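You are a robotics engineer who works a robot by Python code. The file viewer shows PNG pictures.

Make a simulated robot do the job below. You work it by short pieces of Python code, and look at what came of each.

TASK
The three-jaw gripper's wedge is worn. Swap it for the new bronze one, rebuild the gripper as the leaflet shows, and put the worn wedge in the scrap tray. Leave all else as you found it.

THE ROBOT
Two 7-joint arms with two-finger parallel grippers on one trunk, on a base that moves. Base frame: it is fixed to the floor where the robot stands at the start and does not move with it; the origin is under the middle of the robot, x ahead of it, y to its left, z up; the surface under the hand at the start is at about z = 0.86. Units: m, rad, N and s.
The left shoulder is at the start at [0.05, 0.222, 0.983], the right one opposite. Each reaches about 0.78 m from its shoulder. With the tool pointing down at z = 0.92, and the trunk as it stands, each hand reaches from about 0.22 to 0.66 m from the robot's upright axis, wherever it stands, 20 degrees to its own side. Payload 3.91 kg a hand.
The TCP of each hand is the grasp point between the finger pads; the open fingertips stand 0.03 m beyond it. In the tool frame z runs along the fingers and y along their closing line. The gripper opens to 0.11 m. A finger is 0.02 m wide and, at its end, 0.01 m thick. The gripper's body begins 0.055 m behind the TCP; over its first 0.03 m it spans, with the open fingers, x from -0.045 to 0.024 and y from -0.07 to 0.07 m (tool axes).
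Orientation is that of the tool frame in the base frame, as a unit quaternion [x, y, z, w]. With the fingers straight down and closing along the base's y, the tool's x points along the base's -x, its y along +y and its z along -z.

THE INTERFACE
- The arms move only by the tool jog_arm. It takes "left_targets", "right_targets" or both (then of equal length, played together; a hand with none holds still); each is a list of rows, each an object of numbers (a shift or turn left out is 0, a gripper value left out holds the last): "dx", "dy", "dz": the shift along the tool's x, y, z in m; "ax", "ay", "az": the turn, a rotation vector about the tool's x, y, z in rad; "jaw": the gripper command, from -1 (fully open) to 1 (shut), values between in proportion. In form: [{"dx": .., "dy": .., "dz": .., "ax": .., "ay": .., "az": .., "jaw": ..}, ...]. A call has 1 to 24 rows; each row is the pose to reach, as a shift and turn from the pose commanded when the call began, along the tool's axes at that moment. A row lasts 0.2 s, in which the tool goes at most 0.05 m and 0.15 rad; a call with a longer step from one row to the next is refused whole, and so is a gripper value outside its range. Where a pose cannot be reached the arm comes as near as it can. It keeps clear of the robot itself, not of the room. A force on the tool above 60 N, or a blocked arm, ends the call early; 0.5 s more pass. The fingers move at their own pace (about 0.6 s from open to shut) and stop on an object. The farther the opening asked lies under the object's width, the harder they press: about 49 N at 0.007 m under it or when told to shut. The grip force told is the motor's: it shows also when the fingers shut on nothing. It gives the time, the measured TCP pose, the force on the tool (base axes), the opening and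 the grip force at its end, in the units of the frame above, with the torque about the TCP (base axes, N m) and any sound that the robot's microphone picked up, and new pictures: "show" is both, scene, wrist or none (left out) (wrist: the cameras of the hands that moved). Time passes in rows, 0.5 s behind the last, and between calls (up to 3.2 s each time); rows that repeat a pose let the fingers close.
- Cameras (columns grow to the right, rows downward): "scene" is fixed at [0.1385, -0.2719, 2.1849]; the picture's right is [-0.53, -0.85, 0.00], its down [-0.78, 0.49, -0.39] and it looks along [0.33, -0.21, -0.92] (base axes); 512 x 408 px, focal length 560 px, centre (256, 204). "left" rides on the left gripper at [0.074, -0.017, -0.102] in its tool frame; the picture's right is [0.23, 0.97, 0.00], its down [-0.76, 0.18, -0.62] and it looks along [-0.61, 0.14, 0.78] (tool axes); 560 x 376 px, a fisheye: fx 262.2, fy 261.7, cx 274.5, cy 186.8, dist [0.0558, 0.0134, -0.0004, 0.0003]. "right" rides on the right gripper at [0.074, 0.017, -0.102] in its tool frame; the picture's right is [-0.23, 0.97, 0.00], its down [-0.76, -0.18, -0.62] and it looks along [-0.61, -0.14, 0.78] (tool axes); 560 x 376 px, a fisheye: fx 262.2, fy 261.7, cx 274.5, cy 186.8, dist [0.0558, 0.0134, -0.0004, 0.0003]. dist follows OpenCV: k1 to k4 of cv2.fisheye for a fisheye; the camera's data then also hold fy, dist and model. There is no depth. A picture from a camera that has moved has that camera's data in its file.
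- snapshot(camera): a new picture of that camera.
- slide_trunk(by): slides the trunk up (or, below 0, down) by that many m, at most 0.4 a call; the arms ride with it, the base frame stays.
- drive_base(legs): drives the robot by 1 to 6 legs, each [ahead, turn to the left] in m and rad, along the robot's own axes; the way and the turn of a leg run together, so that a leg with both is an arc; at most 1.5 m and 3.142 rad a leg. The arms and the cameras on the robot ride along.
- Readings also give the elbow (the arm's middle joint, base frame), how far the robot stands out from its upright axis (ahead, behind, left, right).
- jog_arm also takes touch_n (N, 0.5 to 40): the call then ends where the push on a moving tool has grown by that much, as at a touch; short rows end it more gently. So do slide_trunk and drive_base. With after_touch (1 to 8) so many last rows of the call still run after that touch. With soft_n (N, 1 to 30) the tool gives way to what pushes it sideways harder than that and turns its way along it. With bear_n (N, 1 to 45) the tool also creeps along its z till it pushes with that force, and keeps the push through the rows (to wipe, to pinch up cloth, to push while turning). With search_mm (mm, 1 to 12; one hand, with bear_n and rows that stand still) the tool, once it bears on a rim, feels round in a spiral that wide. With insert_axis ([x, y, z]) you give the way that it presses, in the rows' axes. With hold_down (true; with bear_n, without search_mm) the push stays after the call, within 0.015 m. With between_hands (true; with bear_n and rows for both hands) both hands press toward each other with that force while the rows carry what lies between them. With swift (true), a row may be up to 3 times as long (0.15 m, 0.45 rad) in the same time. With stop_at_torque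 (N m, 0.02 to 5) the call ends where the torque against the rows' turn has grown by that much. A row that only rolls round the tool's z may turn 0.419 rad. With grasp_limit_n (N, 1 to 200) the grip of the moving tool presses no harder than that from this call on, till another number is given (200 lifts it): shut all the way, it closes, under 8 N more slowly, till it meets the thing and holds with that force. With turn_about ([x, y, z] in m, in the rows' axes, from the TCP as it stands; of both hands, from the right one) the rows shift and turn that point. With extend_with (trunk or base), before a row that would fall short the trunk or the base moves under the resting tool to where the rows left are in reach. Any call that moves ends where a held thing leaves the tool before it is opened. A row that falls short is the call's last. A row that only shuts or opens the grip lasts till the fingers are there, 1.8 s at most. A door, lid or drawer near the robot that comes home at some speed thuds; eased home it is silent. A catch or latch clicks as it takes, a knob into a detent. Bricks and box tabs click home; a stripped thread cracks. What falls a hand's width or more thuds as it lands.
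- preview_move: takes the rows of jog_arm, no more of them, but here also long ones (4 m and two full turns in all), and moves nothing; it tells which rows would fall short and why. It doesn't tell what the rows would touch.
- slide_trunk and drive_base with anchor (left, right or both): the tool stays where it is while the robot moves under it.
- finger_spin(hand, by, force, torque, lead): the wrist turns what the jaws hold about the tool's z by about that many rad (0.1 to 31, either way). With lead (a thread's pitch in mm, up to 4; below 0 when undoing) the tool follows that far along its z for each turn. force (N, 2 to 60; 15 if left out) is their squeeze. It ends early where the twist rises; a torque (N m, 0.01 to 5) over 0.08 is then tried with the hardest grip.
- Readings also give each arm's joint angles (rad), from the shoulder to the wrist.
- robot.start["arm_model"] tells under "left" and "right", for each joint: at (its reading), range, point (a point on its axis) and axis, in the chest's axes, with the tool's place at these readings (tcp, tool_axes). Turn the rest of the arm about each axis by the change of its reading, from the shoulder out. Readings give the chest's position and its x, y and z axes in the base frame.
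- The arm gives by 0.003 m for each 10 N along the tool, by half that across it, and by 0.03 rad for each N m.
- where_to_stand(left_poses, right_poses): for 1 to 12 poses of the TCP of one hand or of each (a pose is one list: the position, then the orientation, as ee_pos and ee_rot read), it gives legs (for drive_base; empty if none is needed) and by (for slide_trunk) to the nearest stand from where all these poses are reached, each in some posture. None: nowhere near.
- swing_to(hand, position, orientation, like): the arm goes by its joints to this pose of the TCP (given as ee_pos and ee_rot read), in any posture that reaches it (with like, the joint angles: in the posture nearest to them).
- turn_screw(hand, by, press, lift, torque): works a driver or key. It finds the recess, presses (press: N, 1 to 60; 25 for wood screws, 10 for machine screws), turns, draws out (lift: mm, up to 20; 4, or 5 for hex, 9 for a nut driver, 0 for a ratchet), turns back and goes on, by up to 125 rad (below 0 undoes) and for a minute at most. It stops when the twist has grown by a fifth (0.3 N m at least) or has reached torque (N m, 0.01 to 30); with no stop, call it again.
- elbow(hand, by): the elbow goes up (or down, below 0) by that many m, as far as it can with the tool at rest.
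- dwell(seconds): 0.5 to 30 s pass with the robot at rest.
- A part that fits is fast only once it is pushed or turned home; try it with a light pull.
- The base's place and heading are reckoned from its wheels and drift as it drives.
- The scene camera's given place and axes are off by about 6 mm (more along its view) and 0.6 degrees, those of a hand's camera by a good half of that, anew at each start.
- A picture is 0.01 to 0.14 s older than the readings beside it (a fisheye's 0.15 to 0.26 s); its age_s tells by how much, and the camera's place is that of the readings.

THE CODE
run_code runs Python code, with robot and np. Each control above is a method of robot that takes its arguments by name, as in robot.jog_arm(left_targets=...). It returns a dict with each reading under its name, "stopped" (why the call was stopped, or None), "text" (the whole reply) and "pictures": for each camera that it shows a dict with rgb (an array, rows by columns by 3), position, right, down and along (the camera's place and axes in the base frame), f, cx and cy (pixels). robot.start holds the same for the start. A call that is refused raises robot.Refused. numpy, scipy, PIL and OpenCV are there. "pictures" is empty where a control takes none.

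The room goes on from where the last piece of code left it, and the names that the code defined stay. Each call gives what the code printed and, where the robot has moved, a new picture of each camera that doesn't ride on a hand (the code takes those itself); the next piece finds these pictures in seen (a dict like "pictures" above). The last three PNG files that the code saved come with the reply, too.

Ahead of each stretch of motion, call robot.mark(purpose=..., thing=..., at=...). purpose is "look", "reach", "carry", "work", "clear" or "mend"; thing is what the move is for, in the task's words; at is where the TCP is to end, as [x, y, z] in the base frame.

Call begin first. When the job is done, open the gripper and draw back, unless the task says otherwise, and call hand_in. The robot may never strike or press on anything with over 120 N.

Request:
begin()

```text
The code runs in /workdir/runs/start0.
time: 0.0
left_ee_pos: [0.4012, -0.041, 1.1472]
left_ee_rot: [0.0, 1.0, 0.0, 0.0]
left_wrist_force: [-0.1, -0.2, 0.0]
left_wrist_torque: [0.01, 0.0, -0.01]
left_finger_gap: 0.1098
left_grip_force: 0.0
left_joint angles: [2.426, -0.147, -1.745, 0.705, 2.375, -2.011, 0.962]
left_elbow: [0.2432, 0.1606, 1.2026]
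right_ee_pos: [0.3782, -0.4122, 1.0267]
right_ee_rot: [0.0, 1.0, 0.0, 0.0]
right_wrist_force: [0.0, 0.1, 0.3]
right_wrist_torque: [-0.01, 0.01, -0.04]
right_finger_gap: 0.1099
right_grip_force: 0.0
right_joint angles: [-0.175, 2.189, 0.414, 1.56, 2.185, -1.742, 0.229]
right_elbow: [0.0997, -0.4606, 1.1557]
trunk travel left (down, up): [-0.225, 0.257]
robot x, y, heading: [-0.0011, 0.0001, -0.003]
stands out: [0.448, 0.293, 0.293, 0.528]
chest position: [0.0006, -0.0009, 0.9823]
chest axes: [[1.0, 0.0, 0.0], [0.0, 1.0, 0.0], [0.0, 0.0, 1.0]]
at 0 s; pictures: scene
```

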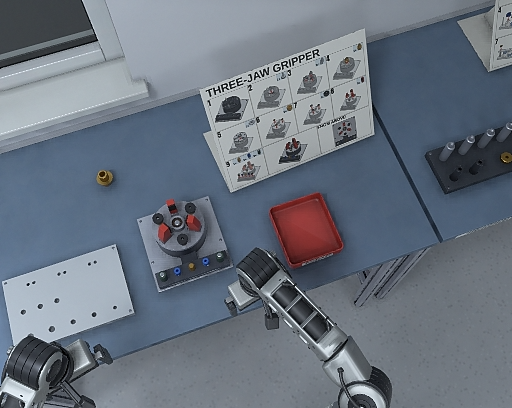

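```python
import numpy as np, cv2, os
from PIL import Image
print(os.getcwd())
print({k:(v if k not in('pictures','text') else None) for k,v in robot.start.items()})
def save(p,name,s=2,crop=None):
    im=p['rgb'] if isinstance(p,dict) else p
    if crop: im=im[crop[1]:crop[3],crop[0]:crop[2]]
    Image.fromarray(cv2.resize(im,None,fx=s,fy=s,interpolation=cv2.INTER_CUBIC)).save(name)
P={}
for c in ['scene','left','right']:
    r=robot.snapshot(camera=c)
    P[c]=r['pictures'][c]
    print(c,{k:v for k,v in P[c].items() if k!='rgb'})
    save(P[c],c+'.png',3 if c=='scene' else 2)
```

```text
/workdir/runs/start0
{'stopped': None, 'text': None, 'time': 0.0, 'left_ee_pos': [0.4012, -0.041, 1.1472], 'left_ee_rot': [0.0, 1.0, 0.0, 0.0], 'left_wrist_force': [-0.1, -0.2, 0.0], 'left_wrist_torque': [0.01, 0.0, -0.01], 'left_finger_gap': 0.1098, 'left_grip_force': 0.0, 'left_joint angles': [2.426, -0.147, -1.745, 0.705, 2.375, -2.011, 0.962], 'left_elbow': [0.2432, 0.1606, 1.2026], 'right_ee_pos': [0.3782, -0.4122, 1.0267], 'right_ee_rot': [0.0, 1.0, 0.0, 0.0], 'right_wrist_force': [0.0, 0.1, 0.3], 'right_wrist_torque': [-0.01, 0.01, -0.04], 'right_finger_gap': 0.1099, 'right_grip_force': 0.0, 'right_joint angles': [-0.175, 2.189, 0.414, 1.56, 2.185, -1.742, 0.229], 'right_elbow': [0.0997, -0.4606, 1.1557], 'trunk travel left (down, up)': [-0.225, 0.257], 'robot x, y, heading': [-0.0011, 0.0001, -0.003], 'stands out': [0.448, 0.293, 0.293, 0.528], 'chest position': [0.0006, -0.0009, 0.9823], 'chest axes': [[1.0, 0.0, 0.0], [0.0, 1.0, 0.0], [0.0, 0.0, 1.0]], 'pictures': None, 'arm_model': {'left': {'at': [2.42583, -0.14573, -1.74463, 0.70476, 2.37574, -2.0101, 0.9615], 'range': [[-1.15192, 2.96706], [-0.40143, 2.56563], [-2.56563, 2.56563], [0.03491, 2.51327], [-2.86234, 2.86234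], [-2.00713, 2.00713], [-3.00197, 3.00197]], 'point': [[0.05, 0.1578, 0.0], [0.05, 0.2222, 0.0], [0.108, 0.2093, 0.0667], [0.2439, 0.1595, 0.2178], [0.2996, 0.1041, 0.27], [0.401, -0.0412, 0.3533], [0.4011, -0.0412, 0.2983]], 'axis': [[0.0, -1.0, 0.0], [-0.7546, 0.0, 0.6562], [-0.6492, 0.1453, -0.7466], [0.7597, 0.1712, -0.6273], [-0.5183, 0.742, -0.4252], [-0.8198, -0.5726, -0.0001], [0.0, -0.0001, 1.0]], 'slides': [False, False, False, False, False, False, False], 'tcp': [0.4011, -0.0412, 0.1633], 'tool_axes': [[-1.0, -0.0004, 0.0], [-0.0004, 1.0, 0.0001], [0.0, 0.0001, -1.0]]}, 'right': {'at': [-0.17436, 2.18847, 0.41347, 1.5598, 2.18568, -1.74149, 0.22934], 'range': [[-1.15192, 2.96706], [-0.40143, 2.56563], [-2.56563, 2.56563], [0.03491, 2.51327], [-2.86234, 2.86234], [-2.00713, 2.00713], [-3.00197, 3.00197]], 'point': [[0.05, -0.1578, 0.0], [0.05, -0.2222, 0.0], [0.059, -0.295, 0.0509], [0.0991, -0.4602, 0.173], [0.1893, -0.4559, 0.2001], [0.3773, -0.4121, 0.2334], [0.3773, -0.4121, 0.1784]], 'axis': [[0.0, -1.0, 0.0], [-0.9848, 0.0, 0.1735], [0.1005, -0.8152, 0.5704], [-0.2663, 0.5304, 0.8049], [0.9597, 0.2238, 0.17], [0.2271, -0.9739, 0.0001], [0.0001, -0.0001, -1.0]], 'slides': [False, False, False, False, False, False, False], 'tcp': [0.3773, -0.4121, 0.0434], 'tool_axes': [[-1.0, 0.0002, -0.0001], [0.0002, 1.0, -0.0001], [0.0001, -0.0001, -1.0]]}}}
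scene {'position': array([ 0.1385, -0.2719,  2.1849]), 'right': array([-0.5282, -0.8491,  0.    ]), 'down': array([-0.7817,  0.4863, -0.3906]), 'along': array([ 0.3316, -0.2063, -0.9206]), 'f': 560.5, 'cx': 256.0, 'cy': 204.0, 'age_s': 0.027}
left {'position': array([ 0.3279, -0.0582,  1.2467]), 'right': array([-0.2291,  0.9735,  0.0011]), 'down': array([0.7628, 0.1788, 0.6215]), 'along': array([ 0.6048,  0.1431, -0.7834]), 'f': 262.2, 'cx': 274.5, 'cy': 186.8, 'fy': 261.7, 'dist': array([ 0.0558,  0.0134, -0.0004,  0.0003]), 'model': 'fisheye', 'age_s': 0.166}
right {'position': array([ 0.3041, -0.3952,  1.127 ]), 'right': array([ 2.277e-01,  9.737e-01, -1.000e-04]), 'down': array([ 0.7614, -0.1781,  0.6234]), 'along': array([ 0.607 , -0.142 , -0.7819]), 'f': 262.2, 'cx': 274.5, 'cy': 186.8, 'fy': 261.7, 'dist': array([ 0.0558,  0.0134, -0.0004,  0.0003]), 'model': 'fisheye', 'age_s': 0.202}
at 0 s; pictures: scene.png, left.png, right.png
```

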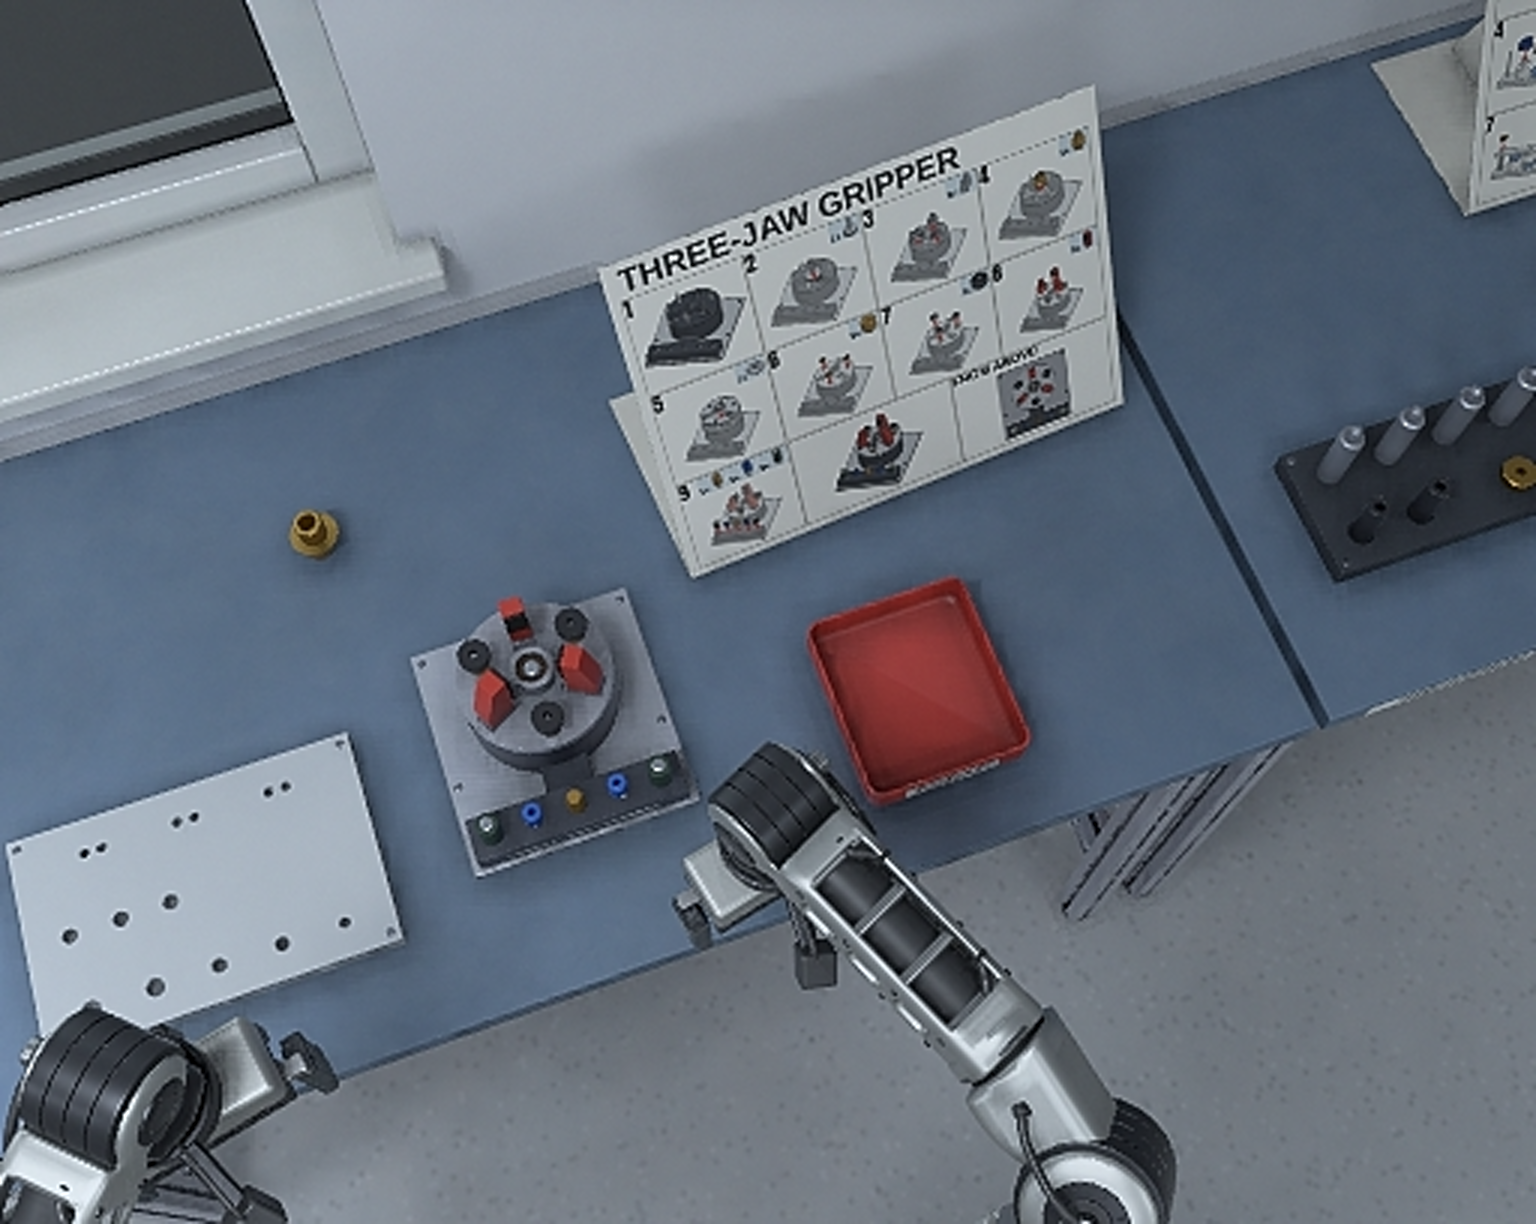

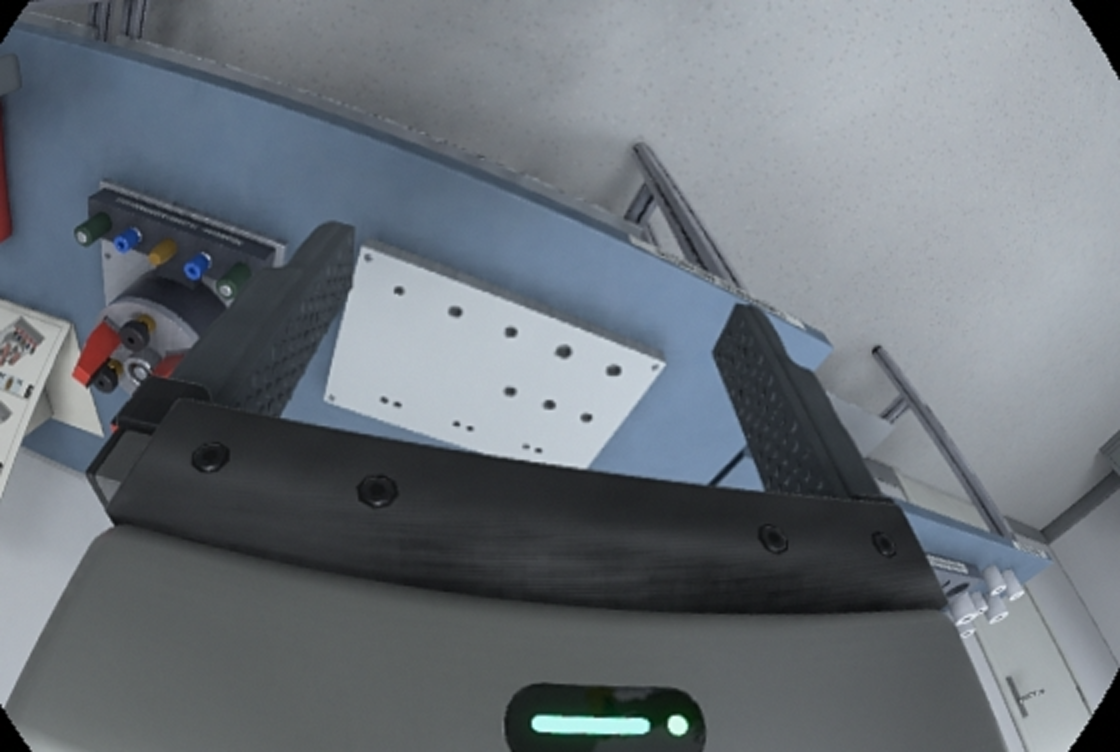

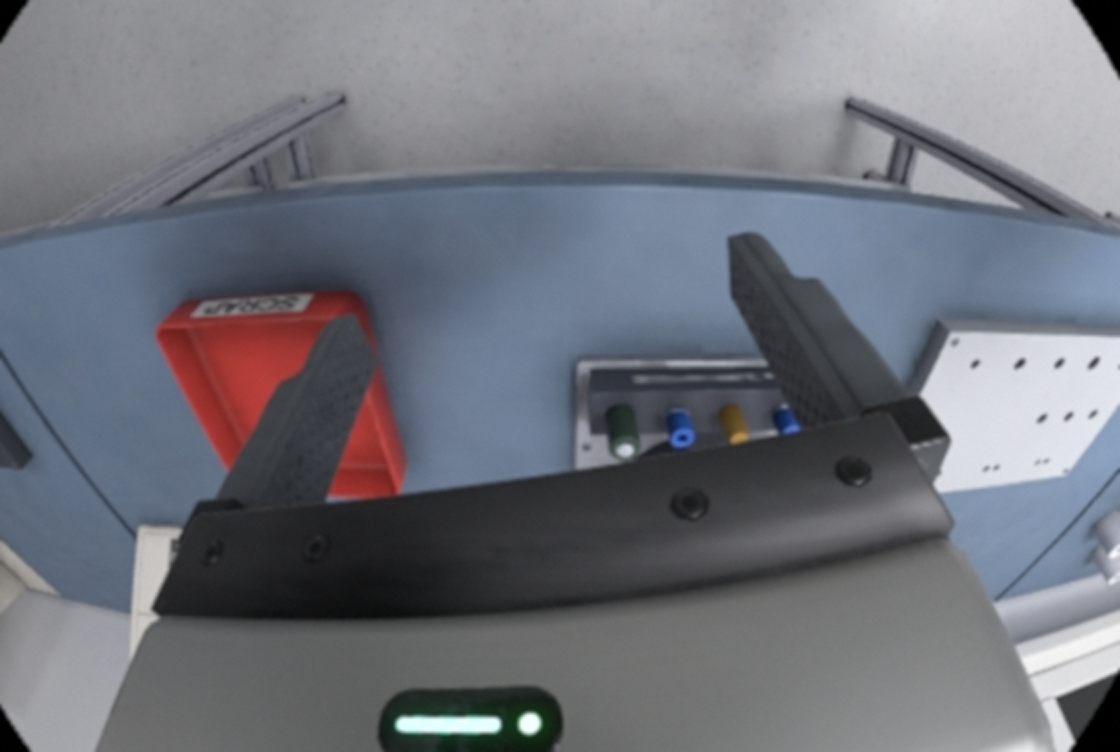

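```python
def savez(p,name,s,crop):
    im=p['rgb'][crop[1]:crop[3],crop[0]:crop[2]]
    Image.fromarray(im).resize((im.shape[1]*s,im.shape[0]*s),Image.LANCZOS).save(name)
savez(P['scene'],'a.png',8,(195,20,385,200))
savez(P['scene'],'b.png',10,(125,185,245,300))
savez(P['left'],'c.png',7,(0,70,190,250))
```

```text
at 0 s; pictures: a.png, b.png, c.png
```

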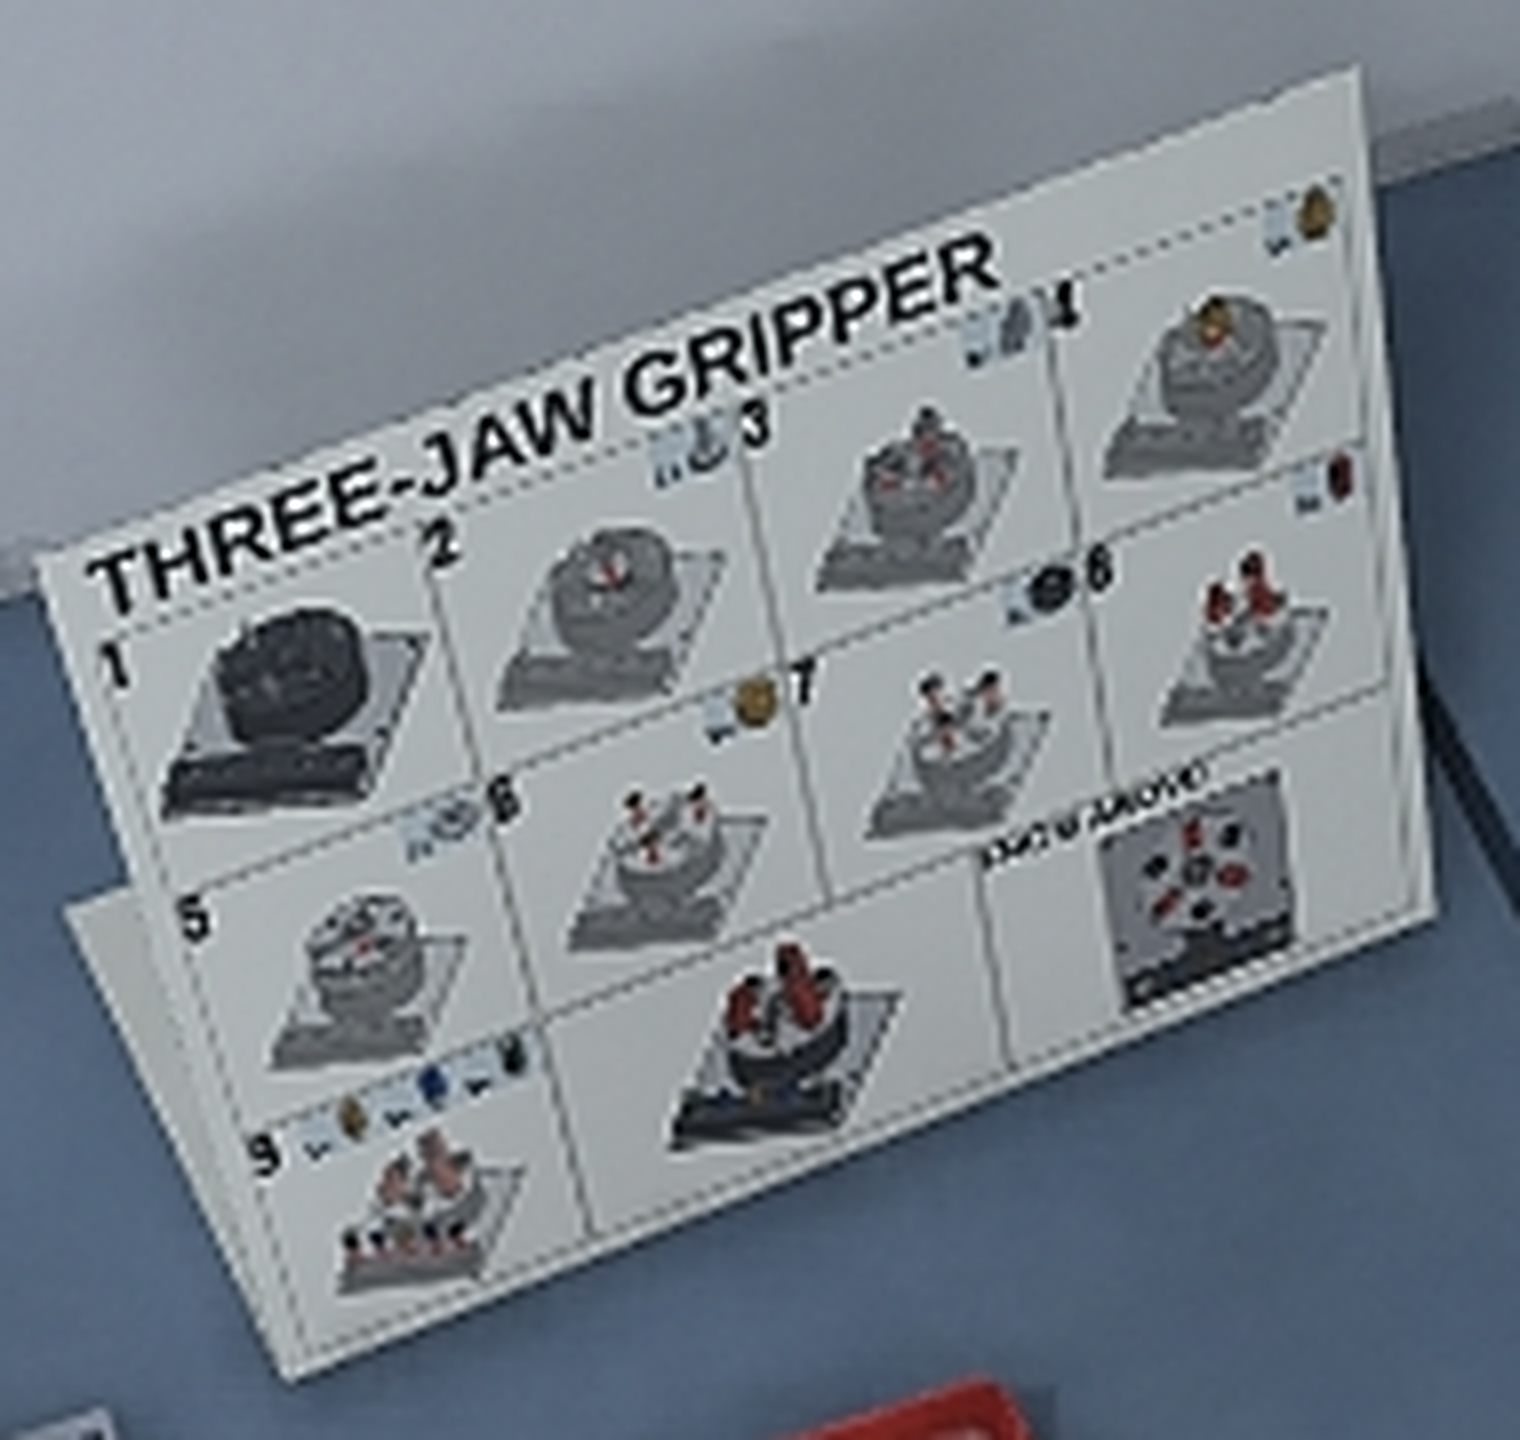

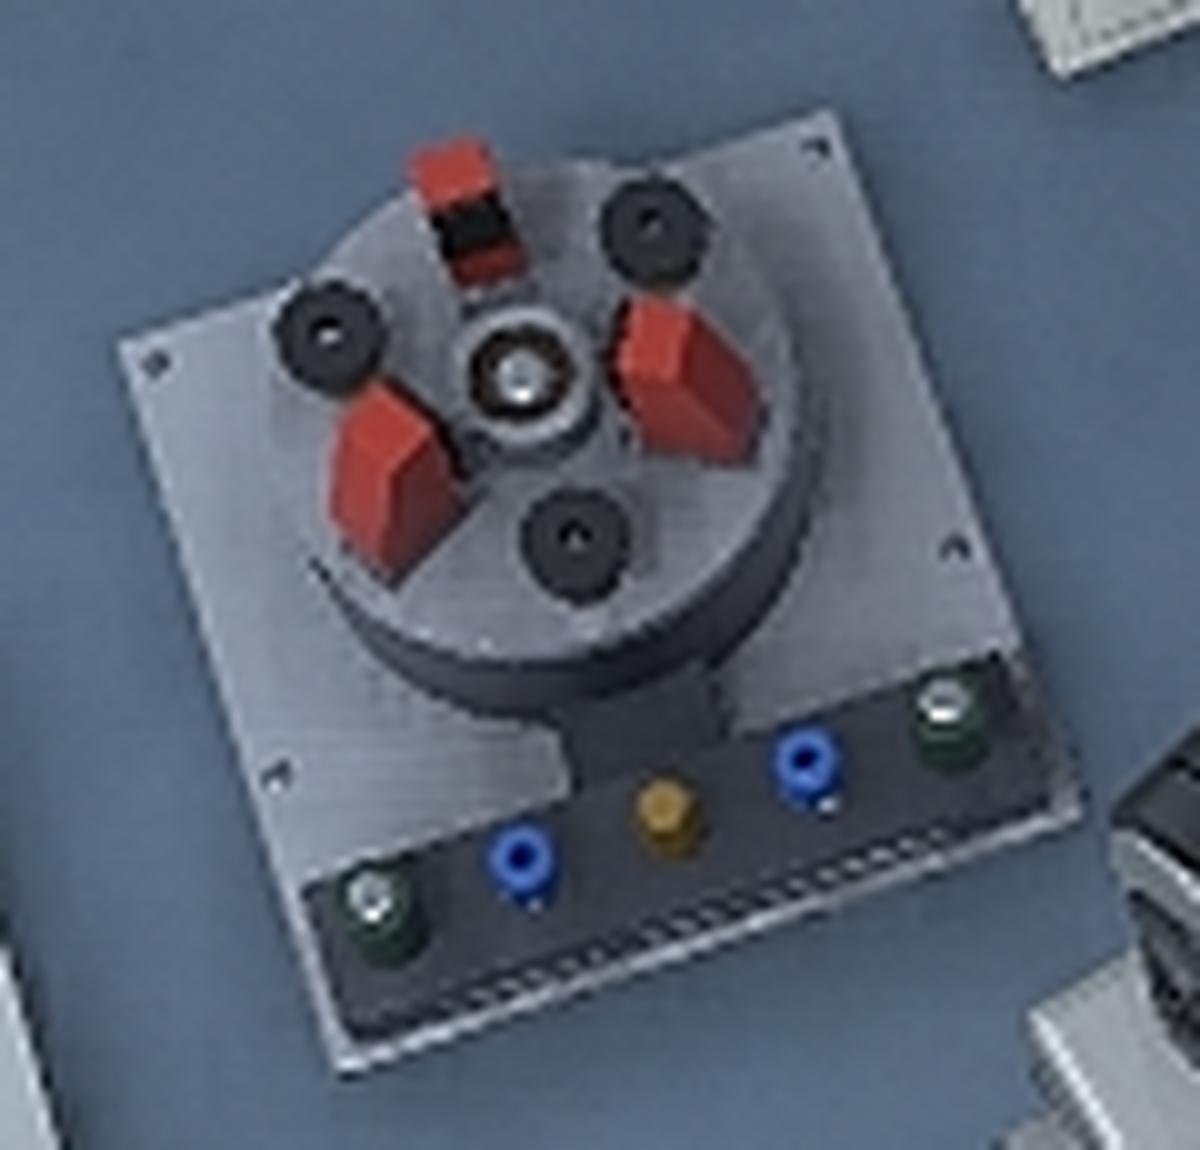

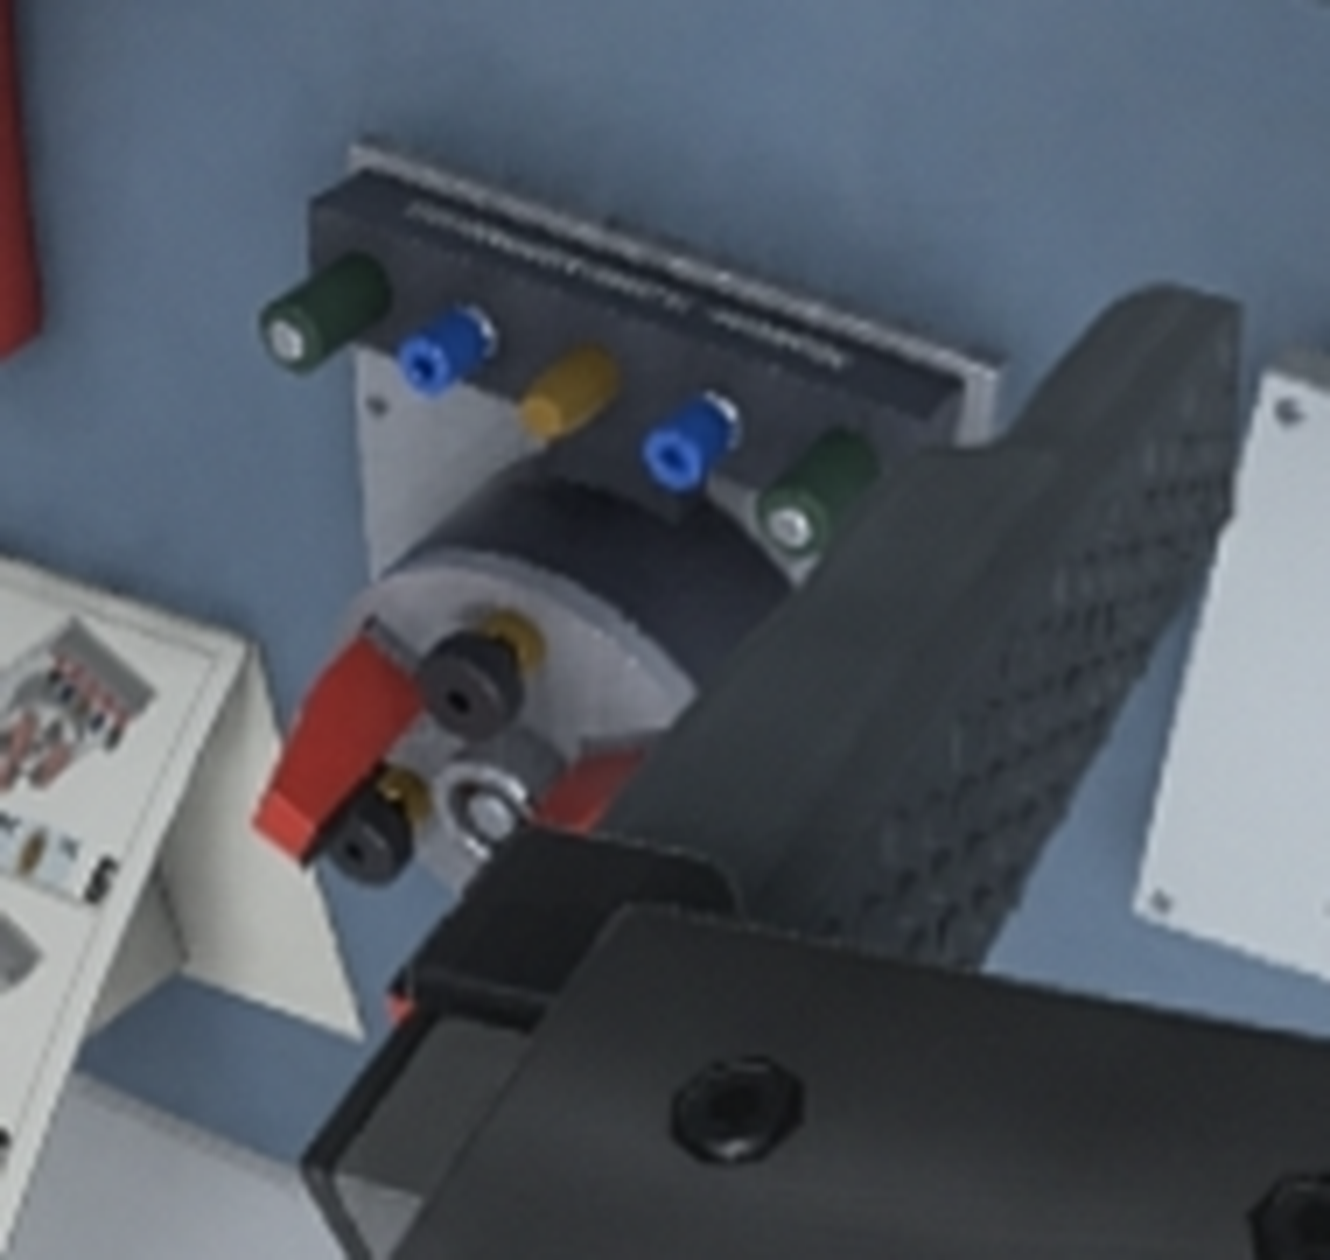

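```python
from scipy.spatial.transform import Rotation as Rot
def ray(p,u,v):
    if p.get('model')=='fisheye':
        K=np.array([[p['f'],0,p['cx']],[0,p['fy'],p['cy']],[0,0,1.]])
        x=(u-p['cx'])/p['f']; y=(v-p['cy'])/p['fy']; td=np.hypot(x,y); t=td; k=p['dist']
        for _ in range(20):
            t=td/(1+k[0]*t**2+k[1]*t**4+k[2]*t**6+k[3]*t**8)
        s=np.sin(t)/max(td,1e-9)
        d=np.array([x*s,y*s,np.cos(t)])
    else:
        d=np.array([(u-p['cx'])/p['f'],(v-p['cy'])/p['f'],1.])
    d=d[0]*np.array(p['right'])+d[1]*np.array(p['down'])+d[2]*np.array(p['along'])
    return d/np.linalg.norm(d)
def hit(p,u,v,z):
    d=ray(p,u,v); o=np.array(p['position']); return o+d*(z-o[2])/d[2]
def proj(p,X):
    X=np.asarray(X,float); D=X-np.array(p['position'])
    x=D@p['right']; y=D@p['down']; z=D@p['along']
    if p.get('model')=='fisheye':
        r=np.hypot(x,y); t=np.arctan2(r,z); k=p['dist']
        td=t*(1+k[0]*t**2+k[1]*t**4+k[2]*t**6+k[3]*t**8)
        s=td/np.maximum(r,1e-12)
        return np.stack([p['cx']+p['f']*x*s,p['cy']+p['fy']*y*s],-1)
    return np.stack([p['cx']+p['f']*x/z,p['cy']+p['f']*y/z],-1)
def tri(obs):
    A=np.zeros((3,3));b=np.zeros(3)
    for p,u,v in obs:
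        d=ray(p,u,v);M=np.eye(3)-np.outer(d,d);A+=M;b+=M@np.array(p['position'])
    X=np.linalg.solve(A,b)
    return X,[np.round(proj(p,X)-[u,v],1).tolist() for p,u,v in obs]
np.set_printoptions(precision=4,suppress=True,linewidth=150)
S=P['scene'];L=P['left'];R=P['right']
def b2(u,v): return (125+u/10-.5,185+v/10-.5)
def c2(u,v): return (u/7-.5,70+v/7-.5)
for n,s,l in [('greenR',(942,702),(287,340)),('blueR',(806,762),(424,366)),('sil',(662,805),(541,415)),('blueL',(520,857),(673,458)),('greenL',(371,900),(790,525)),('nutF',(577,537),(457,698)),('nutR',(652,222),(353,852)),('rod',(520,378),(492,812)),('fingR',(652,335),(285,832)),('screwR',(955,548),(378,405))]:
    print(n,*tri([(S,*b2(*s)),(L,*c2(*l))]))
for n,s,l in [('pl1',(341,742),(368,257)),('pl2',(391,932),(368,257)),('pl1',(341,742),(331,398)),('h',(345,922),(399,290)),('h',(282,943),(455,312)),('h',(220,965),(511,331)),('h',(155,987),(563,351)),('h',(170,901),(510,391)),('h',(121,918),(549,405)),('h',(69,935),(586,417))]:
    print(n,*tri([(S,s[0]/3-.5,s[1]/3-.5),(L,l[0]/2-.5,l[1]/2-.5)]))
for n,s in [('wedge',(315,538)),('tray',(925,700)),('leafBL',(695,577)),('leafBR',(1123,404)),('edge',(400,1058)),('edge',(1250,750)),('back',(100,437)),('back',(590,290))]:
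    print(n,hit(S,s[0]/3-.5,s[1]/3-.5,.86))
```

```text
greenR [ 0.5325 -0.4128  0.9121] [[0.1, 0.1], [-0.0, 0.1]]
blueR [ 0.5401 -0.3788  0.9019] [[-0.0, 0.0], [-0.0, -0.0]]
sil [ 0.5488 -0.3444  0.9021] [[0.0, 0.0], [-0.0, 0.0]]
blueL [ 0.5568 -0.3096  0.8986] [[-0.1, -0.0], [-0.1, -0.2]]
greenL [ 0.5644 -0.2742  0.9059] [[-0.4, -0.2], [-0.3, -0.5]]
nutF [ 0.6049 -0.3564  0.9426] [[-0.6, -0.3], [-0.4, -0.8]]
nutR [ 0.665  -0.4101  0.9448] [[-0.7, -0.4], [-0.5, -0.9]]
rod [ 0.6504 -0.3651  0.9336] [[-0.5, -0.2], [-0.4, -0.6]]
fingR [ 0.6261 -0.3925  0.9783] [[-0.7, -0.4], [-0.6, -1.0]]
screwR [ 0.5833 -0.4422  0.856 ] [[-0.0, 0.0], [-0.0, -0.0]]
pl1 [ 0.7419 -0.216   0.6172] [[17.0, 14.8], [3.7, 22.5]]
pl2 [ 0.5463 -0.1679  0.8457] [[-0.3, -0.1], [-0.2, -0.4]]
pl1 [ 0.7092 -0.2033  0.8557] [[-1.3, -0.2], [-1.1, -1.2]]
h [ 0.5746 -0.1392  0.8432] [[-0.7, -0.2], [-0.6, -0.8]]
h [ 0.5866 -0.0875  0.8427] [[-1.3, -0.1], [-1.1, -1.2]]
h [ 0.5977 -0.0355  0.8395] [[-2.0, 0.4], [-2.1, -1.4]]
h [0.6055 0.0151 0.8464] [[-2.1, 1.0], [-2.6, -0.9]]
h [ 0.6623 -0.0242  0.8492] [[-2.0, 0.6], [-2.2, -1.1]]
h [0.6675 0.0151 0.8546] [[-2.5, 1.2], [-2.9, -1.0]]
h [0.6754 0.0555 0.8553] [[-2.4, 1.5], [-3.0, -0.6]]
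wedge [ 0.886  -0.2699  0.86  ]
tray [ 0.4801 -0.6378  0.86  ]
leafBL [ 0.6788 -0.5322  0.86  ]
leafBR [ 0.6216 -0.9487  0.86  ]
edge [ 0.4504 -0.1311  0.86  ]
edge [ 0.3016 -0.8416  0.86  ]
back [ 1.0783 -0.1503  0.86  ]
back [ 0.9822 -0.5998  0.86  ]
at 0 s; pictures: none, as the robot has not moved
```

```python
for n,p,u,v in [('legR foot',R,340,97),('legR foot2',R,300,100),('legL foot',R,848,103),('legL foot',L,640,146),('legL2 foot',L,878,348),('legR back',R,300,175),('legL back',R,897,180)]:
    print(n,hit(p,u/2-.5,v/2-.5,0.0))
print('scene leg',hit(S,1068/3,915/3,0),hit(S,1138/3,893/3,0))
for u,v in [(100,232),(300,192),(560,178),(800,192),(1000,222)]: print('edgeR',hit(R,u/2-.5,v/2-.5,.855))
for u,v in [(100,50),(300,115),(500,190),(700,275)]: print('edgeL',hit(L,u/2-.5,v/2-.5,.855))
def Rdown(yaw,tilt=0):
    # tool down; yaw about base z; tilt>0 swings the fingers forward
    return Rot.from_euler('z',yaw)*Rot.from_euler('y',-tilt)*Rot.from_quat([0,1,0,0])
yb=np.radians(-12.3)
def pose(p,yaw,tilt=0): return list(p)+list(Rdown(yaw,tilt).as_quat())
r=robot.where_to_stand(left_poses=[pose([0.882,-0.27,0.90],yb),pose([0.645,-0.365,0.94],yb),pose([0.645,-0.365,1.0],yb+1.05),pose([0.645,-0.365,1.0],yb-1.05),pose([0.73,0.0,0.92],yb+1.57),pose([0.50,-0.62,0.92],yb-0.6)])
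print(r)
r=robot.where_to_stand(left_poses=[pose([0.882,-0.27,0.90],yb)])
print(r)
```

```text
legR foot [ 0.3462 -0.8607  0.    ]
legR foot2 [ 0.3208 -0.9506  0.    ]
legL foot [0.5833 0.2121 0.    ]
legL foot [ 0.5699  0.2184 -0.    ]
legL2 foot [0.9383 1.1855 0.    ]
legR back [ 0.4788 -1.0237  0.    ]
legL back [0.7832 0.3537 0.    ]
scene leg [ 0.3513 -0.8675  0.    ] [ 0.3263 -0.9631  0.    ]
edgeR [ 0.3282 -0.7092  0.855 ]
edgeR [ 0.3554 -0.5513  0.855 ]
edgeR [ 0.3873 -0.4093  0.855 ]
edgeR [ 0.4193 -0.278   0.855 ]
edgeR [ 0.4573 -0.1265  0.855 ]
edgeL [ 0.3879 -0.4155  0.855 ]
edgeL [ 0.4295 -0.2277  0.855 ]
edgeL [ 0.4628 -0.0655  0.855 ]
edgeL [0.4953 0.113  0.855 ]
{'stopped': None, 'text': 'legs: [[0.0, -0.785], [0.3182, 0.0], [0.0, -0.262]]\nby: 0.0', 'legs': [[0.0, -0.785], [0.3182, 0.0], [0.0, -0.262]], 'by': 0.0, 'pictures': {}}
{'stopped': None, 'text': 'legs: [[0.0, -0.785], [0.3182, 0.0], [0.0, -0.262]]\nby: 0.0', 'legs': [[0.0, -0.785], [0.3182, 0.0], [0.0, -0.262]], 'by': 0.0, 'pictures': {}}
at 0 s; pictures: scene
```

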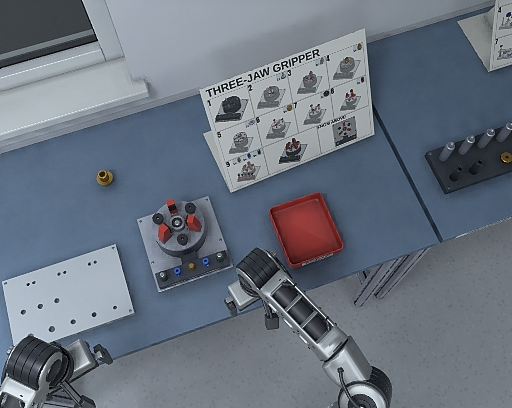

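```python
from scipy.optimize import least_squares
AM=robot.start['arm_model']
def fk(h,q):
    m=AM[h];Rm=np.eye(3);t=np.zeros(3);pts=[]
    for i in range(7):
        p=np.array(m['point'][i]);a=np.array(m['axis'][i]);a=a/np.linalg.norm(a)
        pts.append(Rm@p+t)
        K=np.array([[0,-a[2],a[1]],[a[2],0,-a[0]],[-a[1],a[0],0]]);d=q[i]-m['at'][i]
        Ri=np.eye(3)+np.sin(d)*K+(1-np.cos(d))*K@K
        t=Rm@(p-Ri@p)+t;Rm=Rm@Ri
    return Rm@np.array(m['tcp'])+t, Rm@np.array(m['tool_axes']).T, np.array(pts)
def ik(h,p,Rt,q0,margin=0.03):
    rg=np.array(AM[h]['range']);lo=rg[:,0]+margin;hi=rg[:,1]-margin
    q0=np.clip(q0,lo+1e-4,hi-1e-4)
    def f(q):
        pp,RR,_=fk(h,q)
        return np.r_[pp-p,0.2*Rot.from_matrix(Rt.T@RR).as_rotvec(),0.001*(q-q0)]
    s=least_squares(f,q0,bounds=(lo,hi),max_nfev=60)
    return s.x,np.linalg.norm(s.fun[:6])
U=np.array([np.cos(yb),np.sin(yb),0]);V=np.array([-np.sin(yb),np.cos(yb),0])
def B(u,v,z): return u*U+v*V+np.array([0,0,z])
def toB(X): return np.array([X@U,X@V,X[2]])
T={'wedge':([0.882,-0.27,0.905],0),'ctr':([0.645,-0.365,0.94],0),'fB':([0.62,-0.40,1.0],1.05),'fC':([0.635,-0.325,1.0],-1.05),'pl':([0.74,0.03,0.92],1.57),'pl2':([0.70,-0.13,0.92],-1.57),'tray':([0.50,-0.60,0.92],-0.6)}
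for k,(p,y) in T.items(): print(k,toB(np.array(p)))
print([toB(np.array(x)) for x in ([0.3282,-0.7092,0],[0.4573,-0.1265,0],[0.4295,-0.2277,0],[0.4953,0.113,0])])
qL=np.array(AM['left']['at']);qR=np.array(AM['right']['at'])
print(fk('left',qL)[2],fk('right',qR)[2])
qLm=np.array([-0.175,2.189,-0.414,1.56,-2.185,-1.742,-0.229])
print(fk('left',qLm)[:2])
for (u,v,hd,cz) in [(0.25,-0.25,0,1.0),(0.27,-0.25,0,1.05),(0.27,-0.25,-0.35,1.05),(0.25,-0.22,-0.35,1.05),(0.22,-0.2,-0.6,1.05),(0.27,-0.2,-0.6,1.05)]:
    o=B(u,v,cz);Rb=Rot.from_euler('z',yb+hd).as_matrix()
    print(u,v,hd,cz)
    for k,(p,y) in T.items():
        q,e=ik('left',Rb.T@(np.array(p)-o),Rb.T@Rdown(yb+y).as_matrix(),qL)
        print('  ',k,np.round(q,2),round(e,4),np.round(Rb@fk('left',q)[2][3]+o,2))
```

```text
wedge [ 0.9193 -0.0759  0.905 ]
ctr [ 0.708  -0.2192  0.94  ]
fB [ 0.691  -0.2587  1.    ]
fC [ 0.6897 -0.1823  1.    ]
pl [0.7166 0.187  0.92  ]
pl2 [0.7116 0.0221 0.92  ]
tray [ 0.6163 -0.4797  0.92  ]
[array([ 0.4717, -0.623 ,  0.    ]), array([ 0.4738, -0.0262,  0.    ]), array([ 0.4681, -0.131 ,  0.    ]), array([0.4599, 0.2159, 0.    ])]
[[ 0.05    0.1578  0.    ]
 [ 0.05    0.2222  0.    ]
 [ 0.108   0.2093  0.0667]
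 [ 0.2439  0.1595  0.2178]
 [ 0.2996  0.1041  0.27  ]
 [ 0.401  -0.0412  0.3533]
 [ 0.4011 -0.0412  0.2983]] [[ 0.05   -0.1578  0.    ]
 [ 0.05   -0.2222  0.    ]
 [ 0.059  -0.295   0.0509]
 [ 0.0991 -0.4602  0.173 ]
 [ 0.1893 -0.4559  0.2001]
 [ 0.3773 -0.4121  0.2334]
 [ 0.3773 -0.4121  0.1784]]
(array([0.3855, 0.3787, 0.0896]), array([[-0.9598, -0.1646,  0.2275],
       [-0.1639, -0.3296, -0.9298],
       [ 0.228 , -0.9297,  0.2894]]))
0.25 -0.25 0 1.0
   wedge [ 1.73 -0.01 -1.66  0.14  1.68 -1.61  0.15] 0.0301 [ 0.57 -0.18  1.05]
   ctr [ 2.14  0.23 -1.95  1.43  2.16 -1.45  1.05] 0.0 [ 0.54 -0.1   1.15]
   fB [ 2.38  0.05 -2.11  1.29  2.48 -1.45  2.  ] 0.0 [ 0.5  -0.14  1.21]
   fC [ 2.13  0.37 -1.72  1.48  2.08 -1.68  0.04] 0.0 [ 0.54 -0.05  1.15]
   pl [ 2.31  1.04 -2.31  1.35  1.93 -1.58  1.75] 0.0 [0.47 0.12 1.1 ]
   pl2 [ 2.08  0.89 -1.92  1.64  1.89 -1.61 -0.87] 0.0 [0.51 0.09 1.09]
   tray [ 1.91 -0.37 -1.57  1.07  1.9  -1.51  0.85] 0.0312 [ 0.51 -0.27  1.09]
0.27 -0.25 0 1.05
   wedge [ 1.66 -0.02 -1.78  0.13  1.79 -1.59  0.15] 0.0115 [ 0.59 -0.18  1.07]
   ctr [ 2.1   0.26 -1.99  1.58  2.09 -1.33  1.15] 0.0 [ 0.57 -0.09  1.19]
   fB [ 2.38  0.06 -2.18  1.48  2.48 -1.28  2.07] 0.0 [ 0.51 -0.14  1.26]
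   fC [ 2.08  0.43 -1.76  1.66  2.03 -1.56  0.14] 0.0 [ 0.57 -0.04  1.18]
   pl [ 2.25  1.15 -2.29  1.5   1.83 -1.5   1.82] 0.0 [0.47 0.14 1.12]
   pl2 [ 2.05  0.96 -2.    1.78  1.83 -1.49 -0.81] 0.0 [0.52 0.1  1.13]
   tray [ 1.77 -0.37 -1.57  1.17  1.76 -1.48  0.94] 0.0277 [ 0.54 -0.28  1.1 ]
0.27 -0.25 -0.35 1.05
   wedge [ 1.95  0.76 -2.17  1.04  1.97 -1.44  0.52] 0.0 [ 0.66 -0.09  1.12]
   ctr [ 2.24  0.74 -2.12  1.95  2.   -1.35  1.37] 0.0 [ 0.63 -0.08  1.18]
   fB [ 2.62  0.4  -2.44  1.85  2.46 -1.19  2.22] 0.0 [ 0.56 -0.13  1.28]
   fC [ 2.23  0.91 -1.87  2.    2.02 -1.63  0.34] 0.0 [ 0.63 -0.04  1.17]
   pl [ 2.12  1.84 -1.78  1.73  1.48 -1.91  1.81] 0.0 [0.49 0.13 1.02]
   pl2 [ 2.19  1.6  -1.96  2.07  1.67 -1.78 -0.74] 0.0 [0.54 0.1  1.05]
   tray [ 2.03 -0.11 -1.92  1.36  2.12 -1.31  1.06] 0.0 [ 0.57 -0.33  1.17]
0.25 -0.22 -0.35 1.05
   wedge [ 1.88  0.63 -2.14  0.85  2.01 -1.47  0.48] 0.0 [ 0.65 -0.1   1.12]
   ctr [ 2.2   0.63 -2.11  1.81  2.03 -1.34  1.34] 0.0 [ 0.62 -0.08  1.19]
   fB [ 2.53  0.33 -2.4   1.7   2.47 -1.22  2.2 ] 0.0 [ 0.55 -0.13  1.28]
   fC [ 2.19  0.8  -1.87  1.88  2.02 -1.6   0.32] 0.0 [ 0.62 -0.04  1.17]
   pl [ 2.14  1.75 -1.85  1.73  1.52 -1.87  1.91] 0.0 [0.49 0.16 1.03]
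   pl2 [ 2.2   1.46 -2.03  2.01  1.7  -1.69 -0.68] 0.0 [0.55 0.12 1.07]
   tray [ 1.98 -0.21 -1.94  1.13  2.14 -1.37  0.96] 0.0 [ 0.54 -0.32  1.16]
0.22 -0.2 -0.6 1.05
   wedge [ 2.    0.96 -2.22  0.98  1.94 -1.47  0.52] 0.0 [ 0.66 -0.09  1.12]
   ctr [ 2.27  0.94 -2.18  1.9   1.93 -1.43  1.41] 0.0 [ 0.64 -0.08  1.16]
   fB [ 2.52  0.68 -2.38  1.79  2.23 -1.37  2.39] 0.0 [ 0.6  -0.12  1.24]
   fC [ 2.28  1.09 -1.95  1.95  1.96 -1.7   0.38] 0.0 [ 0.64 -0.04  1.15]
   pl [ 2.02  2.04 -1.6   1.74  1.43 -1.98  1.85] 0.0 [0.5  0.14 1.  ]
   pl2 [ 2.15  1.8  -1.84  2.05  1.6  -1.89 -0.69] 0.0 [0.56 0.1  1.02]
   tray [ 1.99  0.08 -2.01  1.27  2.1  -1.35  1.04] 0.0 [ 0.56 -0.32  1.16]
0.27 -0.2 -0.6 1.05
   wedge [ 2.13  1.12 -2.24  1.33  1.84 -1.48  0.72] 0.0 [ 0.7  -0.05  1.12]
   ctr [ 2.31  0.96 -2.16  2.08  1.94 -1.42  1.57] 0.0 [ 0.69 -0.08  1.17]
   fB [ 2.67  0.61 -2.46  1.96  2.34 -1.25  2.46] 0.0 [ 0.62 -0.12  1.27]
   fC [ 2.31  1.11 -1.9   2.12  2.02 -1.7   0.54] 0.0 [ 0.68 -0.04  1.15]
   pl [ 1.92  2.19 -1.5   1.92  1.5  -1.98  1.88] 0.0 [0.5  0.14 1.  ]
   pl2 [ 2.17  1.92 -1.79  2.25  1.63 -1.96 -0.61] 0.0 [0.58 0.11 1.  ]
   tray [ 2.03  0.04 -1.99  1.4   2.12 -1.3   1.18] 0.0 [ 0.6  -0.34  1.18]
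at 0 s; pictures: none, as the robot has not moved
```

```python
def stand_of(legs):
    x=y=h=0
    for a,t in legs:
        if abs(t)<1e-6: x+=a*np.cos(h);y+=a*np.sin(h)
        else:
            x+=a/t*(np.sin(h+t)-np.sin(h));y+=-a/t*(np.cos(h+t)-np.cos(h));h+=t
    return x,y,h
for u in [0.92,0.97,1.02,1.07,1.15,1.3]:
    r=robot.where_to_stand(left_poses=[pose(B(u,-0.076,0.92),yb)])
    if r.get('legs') is not None:
        x,y,h=stand_of(r['legs']);print(u,toB(np.array([x,y,0])),h-yb,r['by'])
    else: print(u,r)
T['cov']=(B(0.58,0.05,0.90),0);T['back']=(B(0.82,0.08,0.90),0)
for (u,v,hd,cz) in [(0.24,-0.165,-0.6,1.08),(0.22,-0.185,-0.7,1.08),(0.24,-0.2,-0.45,1.08),(0.22,-0.2,-0.5,1.08)]:
    o=B(u,v,cz);Rb=Rot.from_euler('z',yb+hd).as_matrix()
    print(u,v,hd,cz)
    for k,(p,y) in T.items():
        q,e=ik('left',Rb.T@(np.array(p)-o),Rb.T@Rdown(yb+y).as_matrix(),qL)
        print('  ',k,np.round(q,2),round(e,4),np.round(Rb@fk('left',q)[2][3]+o,2))
```

```text
0.92 [ 0.2678 -0.1718  0.    ] -0.8323245020046977 0.0
0.97 [ 0.2678 -0.1718  0.    ] -1.3553245020046976 0.1
1.02 [ 0.2678 -0.1718  0.    ] -1.3553245020046976 0.1
1.07 {'stopped': None, 'text': 'legs: None\nby: None', 'legs': None, 'by': None, 'pictures': {}}
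1.15 {'stopped': None, 'text': 'legs: None\nby: None', 'legs': None, 'by': None, 'pictures': {}}
1.3 {'stopped': None, 'text': 'legs: None\nby: None', 'legs': None, 'by': None, 'pictures': {}}
0.24 -0.165 -0.6 1.08
   wedge [ 1.98  0.95 -2.24  1.12  1.93 -1.38  0.66] 0.0 [ 0.69 -0.06  1.14]
   ctr [ 2.21  0.82 -2.21  1.91  1.93 -1.31  1.51] 0.0 [ 0.67 -0.09  1.2 ]
   fB [ 2.53  0.49 -2.5   1.81  2.36 -1.16  2.4 ] 0.0 [ 0.6  -0.13  1.29]
   fC [ 2.23  0.99 -1.98  2.    1.95 -1.57  0.49] 0.0 [ 0.67 -0.04  1.18]
   pl [ 2.05  2.11 -1.7   1.92  1.44 -1.91  1.98] 0.0 [0.51 0.17 1.02]
   pl2 [ 2.1   1.77 -1.92  2.17  1.58 -1.77 -0.55] 0.0 [0.59 0.13 1.05]
   tray [ 1.91 -0.06 -2.02  1.13  2.1  -1.32  1.04] 0.0 [ 0.56 -0.33  1.17]
   cov [ 2.02  2.16 -1.81  2.48  1.64 -1.88  0.98] 0.0318 [0.49 0.18 1.01]
   back [ 2.08  1.64 -2.02  1.67  1.54 -1.64  0.64] 0.0 [0.61 0.11 1.07]
0.22 -0.185 -0.7 1.08
   wedge [ 2.04  1.13 -2.27  1.11  1.87 -1.42  0.59] 0.0 [ 0.67 -0.08  1.13]
   ctr [ 2.24  1.08 -2.21  1.98  1.83 -1.43  1.49] 0.0 [ 0.66 -0.08  1.17]
   fB [ 2.51  0.81 -2.41  1.89  2.13 -1.34  2.5 ] 0.0 [ 0.63 -0.12  1.25]
   fC [ 2.28  1.23 -1.99  2.06  1.89 -1.69  0.45] 0.0 [ 0.66 -0.04  1.15]
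   pl [ 2.02  2.21 -1.61  1.81  1.37 -1.95  1.83] 0.0 [0.49 0.14 1.01]
   pl2 [ 2.05  1.97 -1.8   2.13  1.53 -1.85 -0.69] 0.0 [0.55 0.11 1.03]
   tray [ 1.96  0.17 -2.06  1.34  2.06 -1.28  1.1 ] 0.0 [ 0.58 -0.33  1.18]
   cov [ 2.04  2.42 -1.71  2.48  1.56 -1.98  0.8 ] 0.0172 [0.44 0.14 0.98]
   back [ 2.03  1.79 -1.89  1.6   1.48 -1.7   0.51] 0.0 [0.59 0.08 1.05]
0.24 -0.2 -0.45 1.08
   wedge [ 1.87  0.75 -2.18  0.94  1.99 -1.39  0.53] 0.0 [ 0.66 -0.09  1.14]
   ctr [ 2.17  0.7  -2.17  1.85  1.96 -1.28  1.4 ] 0.0 [ 0.64 -0.09  1.2 ]
   fB [ 2.48  0.4  -2.44  1.76  2.38 -1.16  2.3 ] 0.0 [ 0.58 -0.13  1.29]
   fC [ 2.18  0.88 -1.95  1.94  1.96 -1.54  0.38] 0.0 [ 0.64 -0.04  1.19]
   pl [ 2.06  1.9  -1.81  1.8   1.47 -1.82  1.93] 0.0 [0.49 0.16 1.04]
   pl2 [ 2.13  1.59 -2.02  2.07  1.62 -1.67 -0.64] 0.0 [0.56 0.12 1.08]
   tray [ 1.92 -0.15 -1.99  1.13  2.1  -1.32  0.99] 0.0 [ 0.55 -0.32  1.17]
   cov [ 2.    2.02 -1.84  2.48  1.59 -1.8   0.95] 0.0118 [0.46 0.18 1.03]
   back [ 2.13  1.4  -2.18  1.53  1.66 -1.51  0.55] 0.0 [0.6  0.09 1.11]
0.22 -0.2 -0.5 1.08
   wedge [ 1.85  0.77 -2.18  0.84  2.   -1.42  0.47] 0.0 [ 0.65 -0.1   1.13]
   ctr [ 2.17  0.77 -2.19  1.82  1.94 -1.31  1.37] 0.0 [ 0.63 -0.08  1.2 ]
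   fB [ 2.42  0.53 -2.37  1.73  2.26 -1.25  2.34] 0.0 [ 0.59 -0.12  1.27]
   fC [ 2.2   0.95 -1.98  1.91  1.94 -1.57  0.34] 0.0 [ 0.63 -0.04  1.18]
   pl [ 2.06  1.92 -1.79  1.74  1.45 -1.83  1.89] 0.0 [0.49 0.16 1.04]
   pl2 [ 2.12  1.64 -2.    2.02  1.59 -1.7  -0.68] 0.0 [0.55 0.12 1.07]
   tray [ 1.91 -0.07 -2.01  1.14  2.09 -1.32  0.97] 0.0 [ 0.54 -0.32  1.17]
   cov [ 2.02  2.08 -1.83  2.48  1.55 -1.82  0.93] 0.0023 [0.45 0.17 1.02]
   back [ 2.12  1.43 -2.17  1.46  1.65 -1.53  0.5 ] 0.0 [0.59 0.08 1.1 ]
at 0 s; pictures: scene
```

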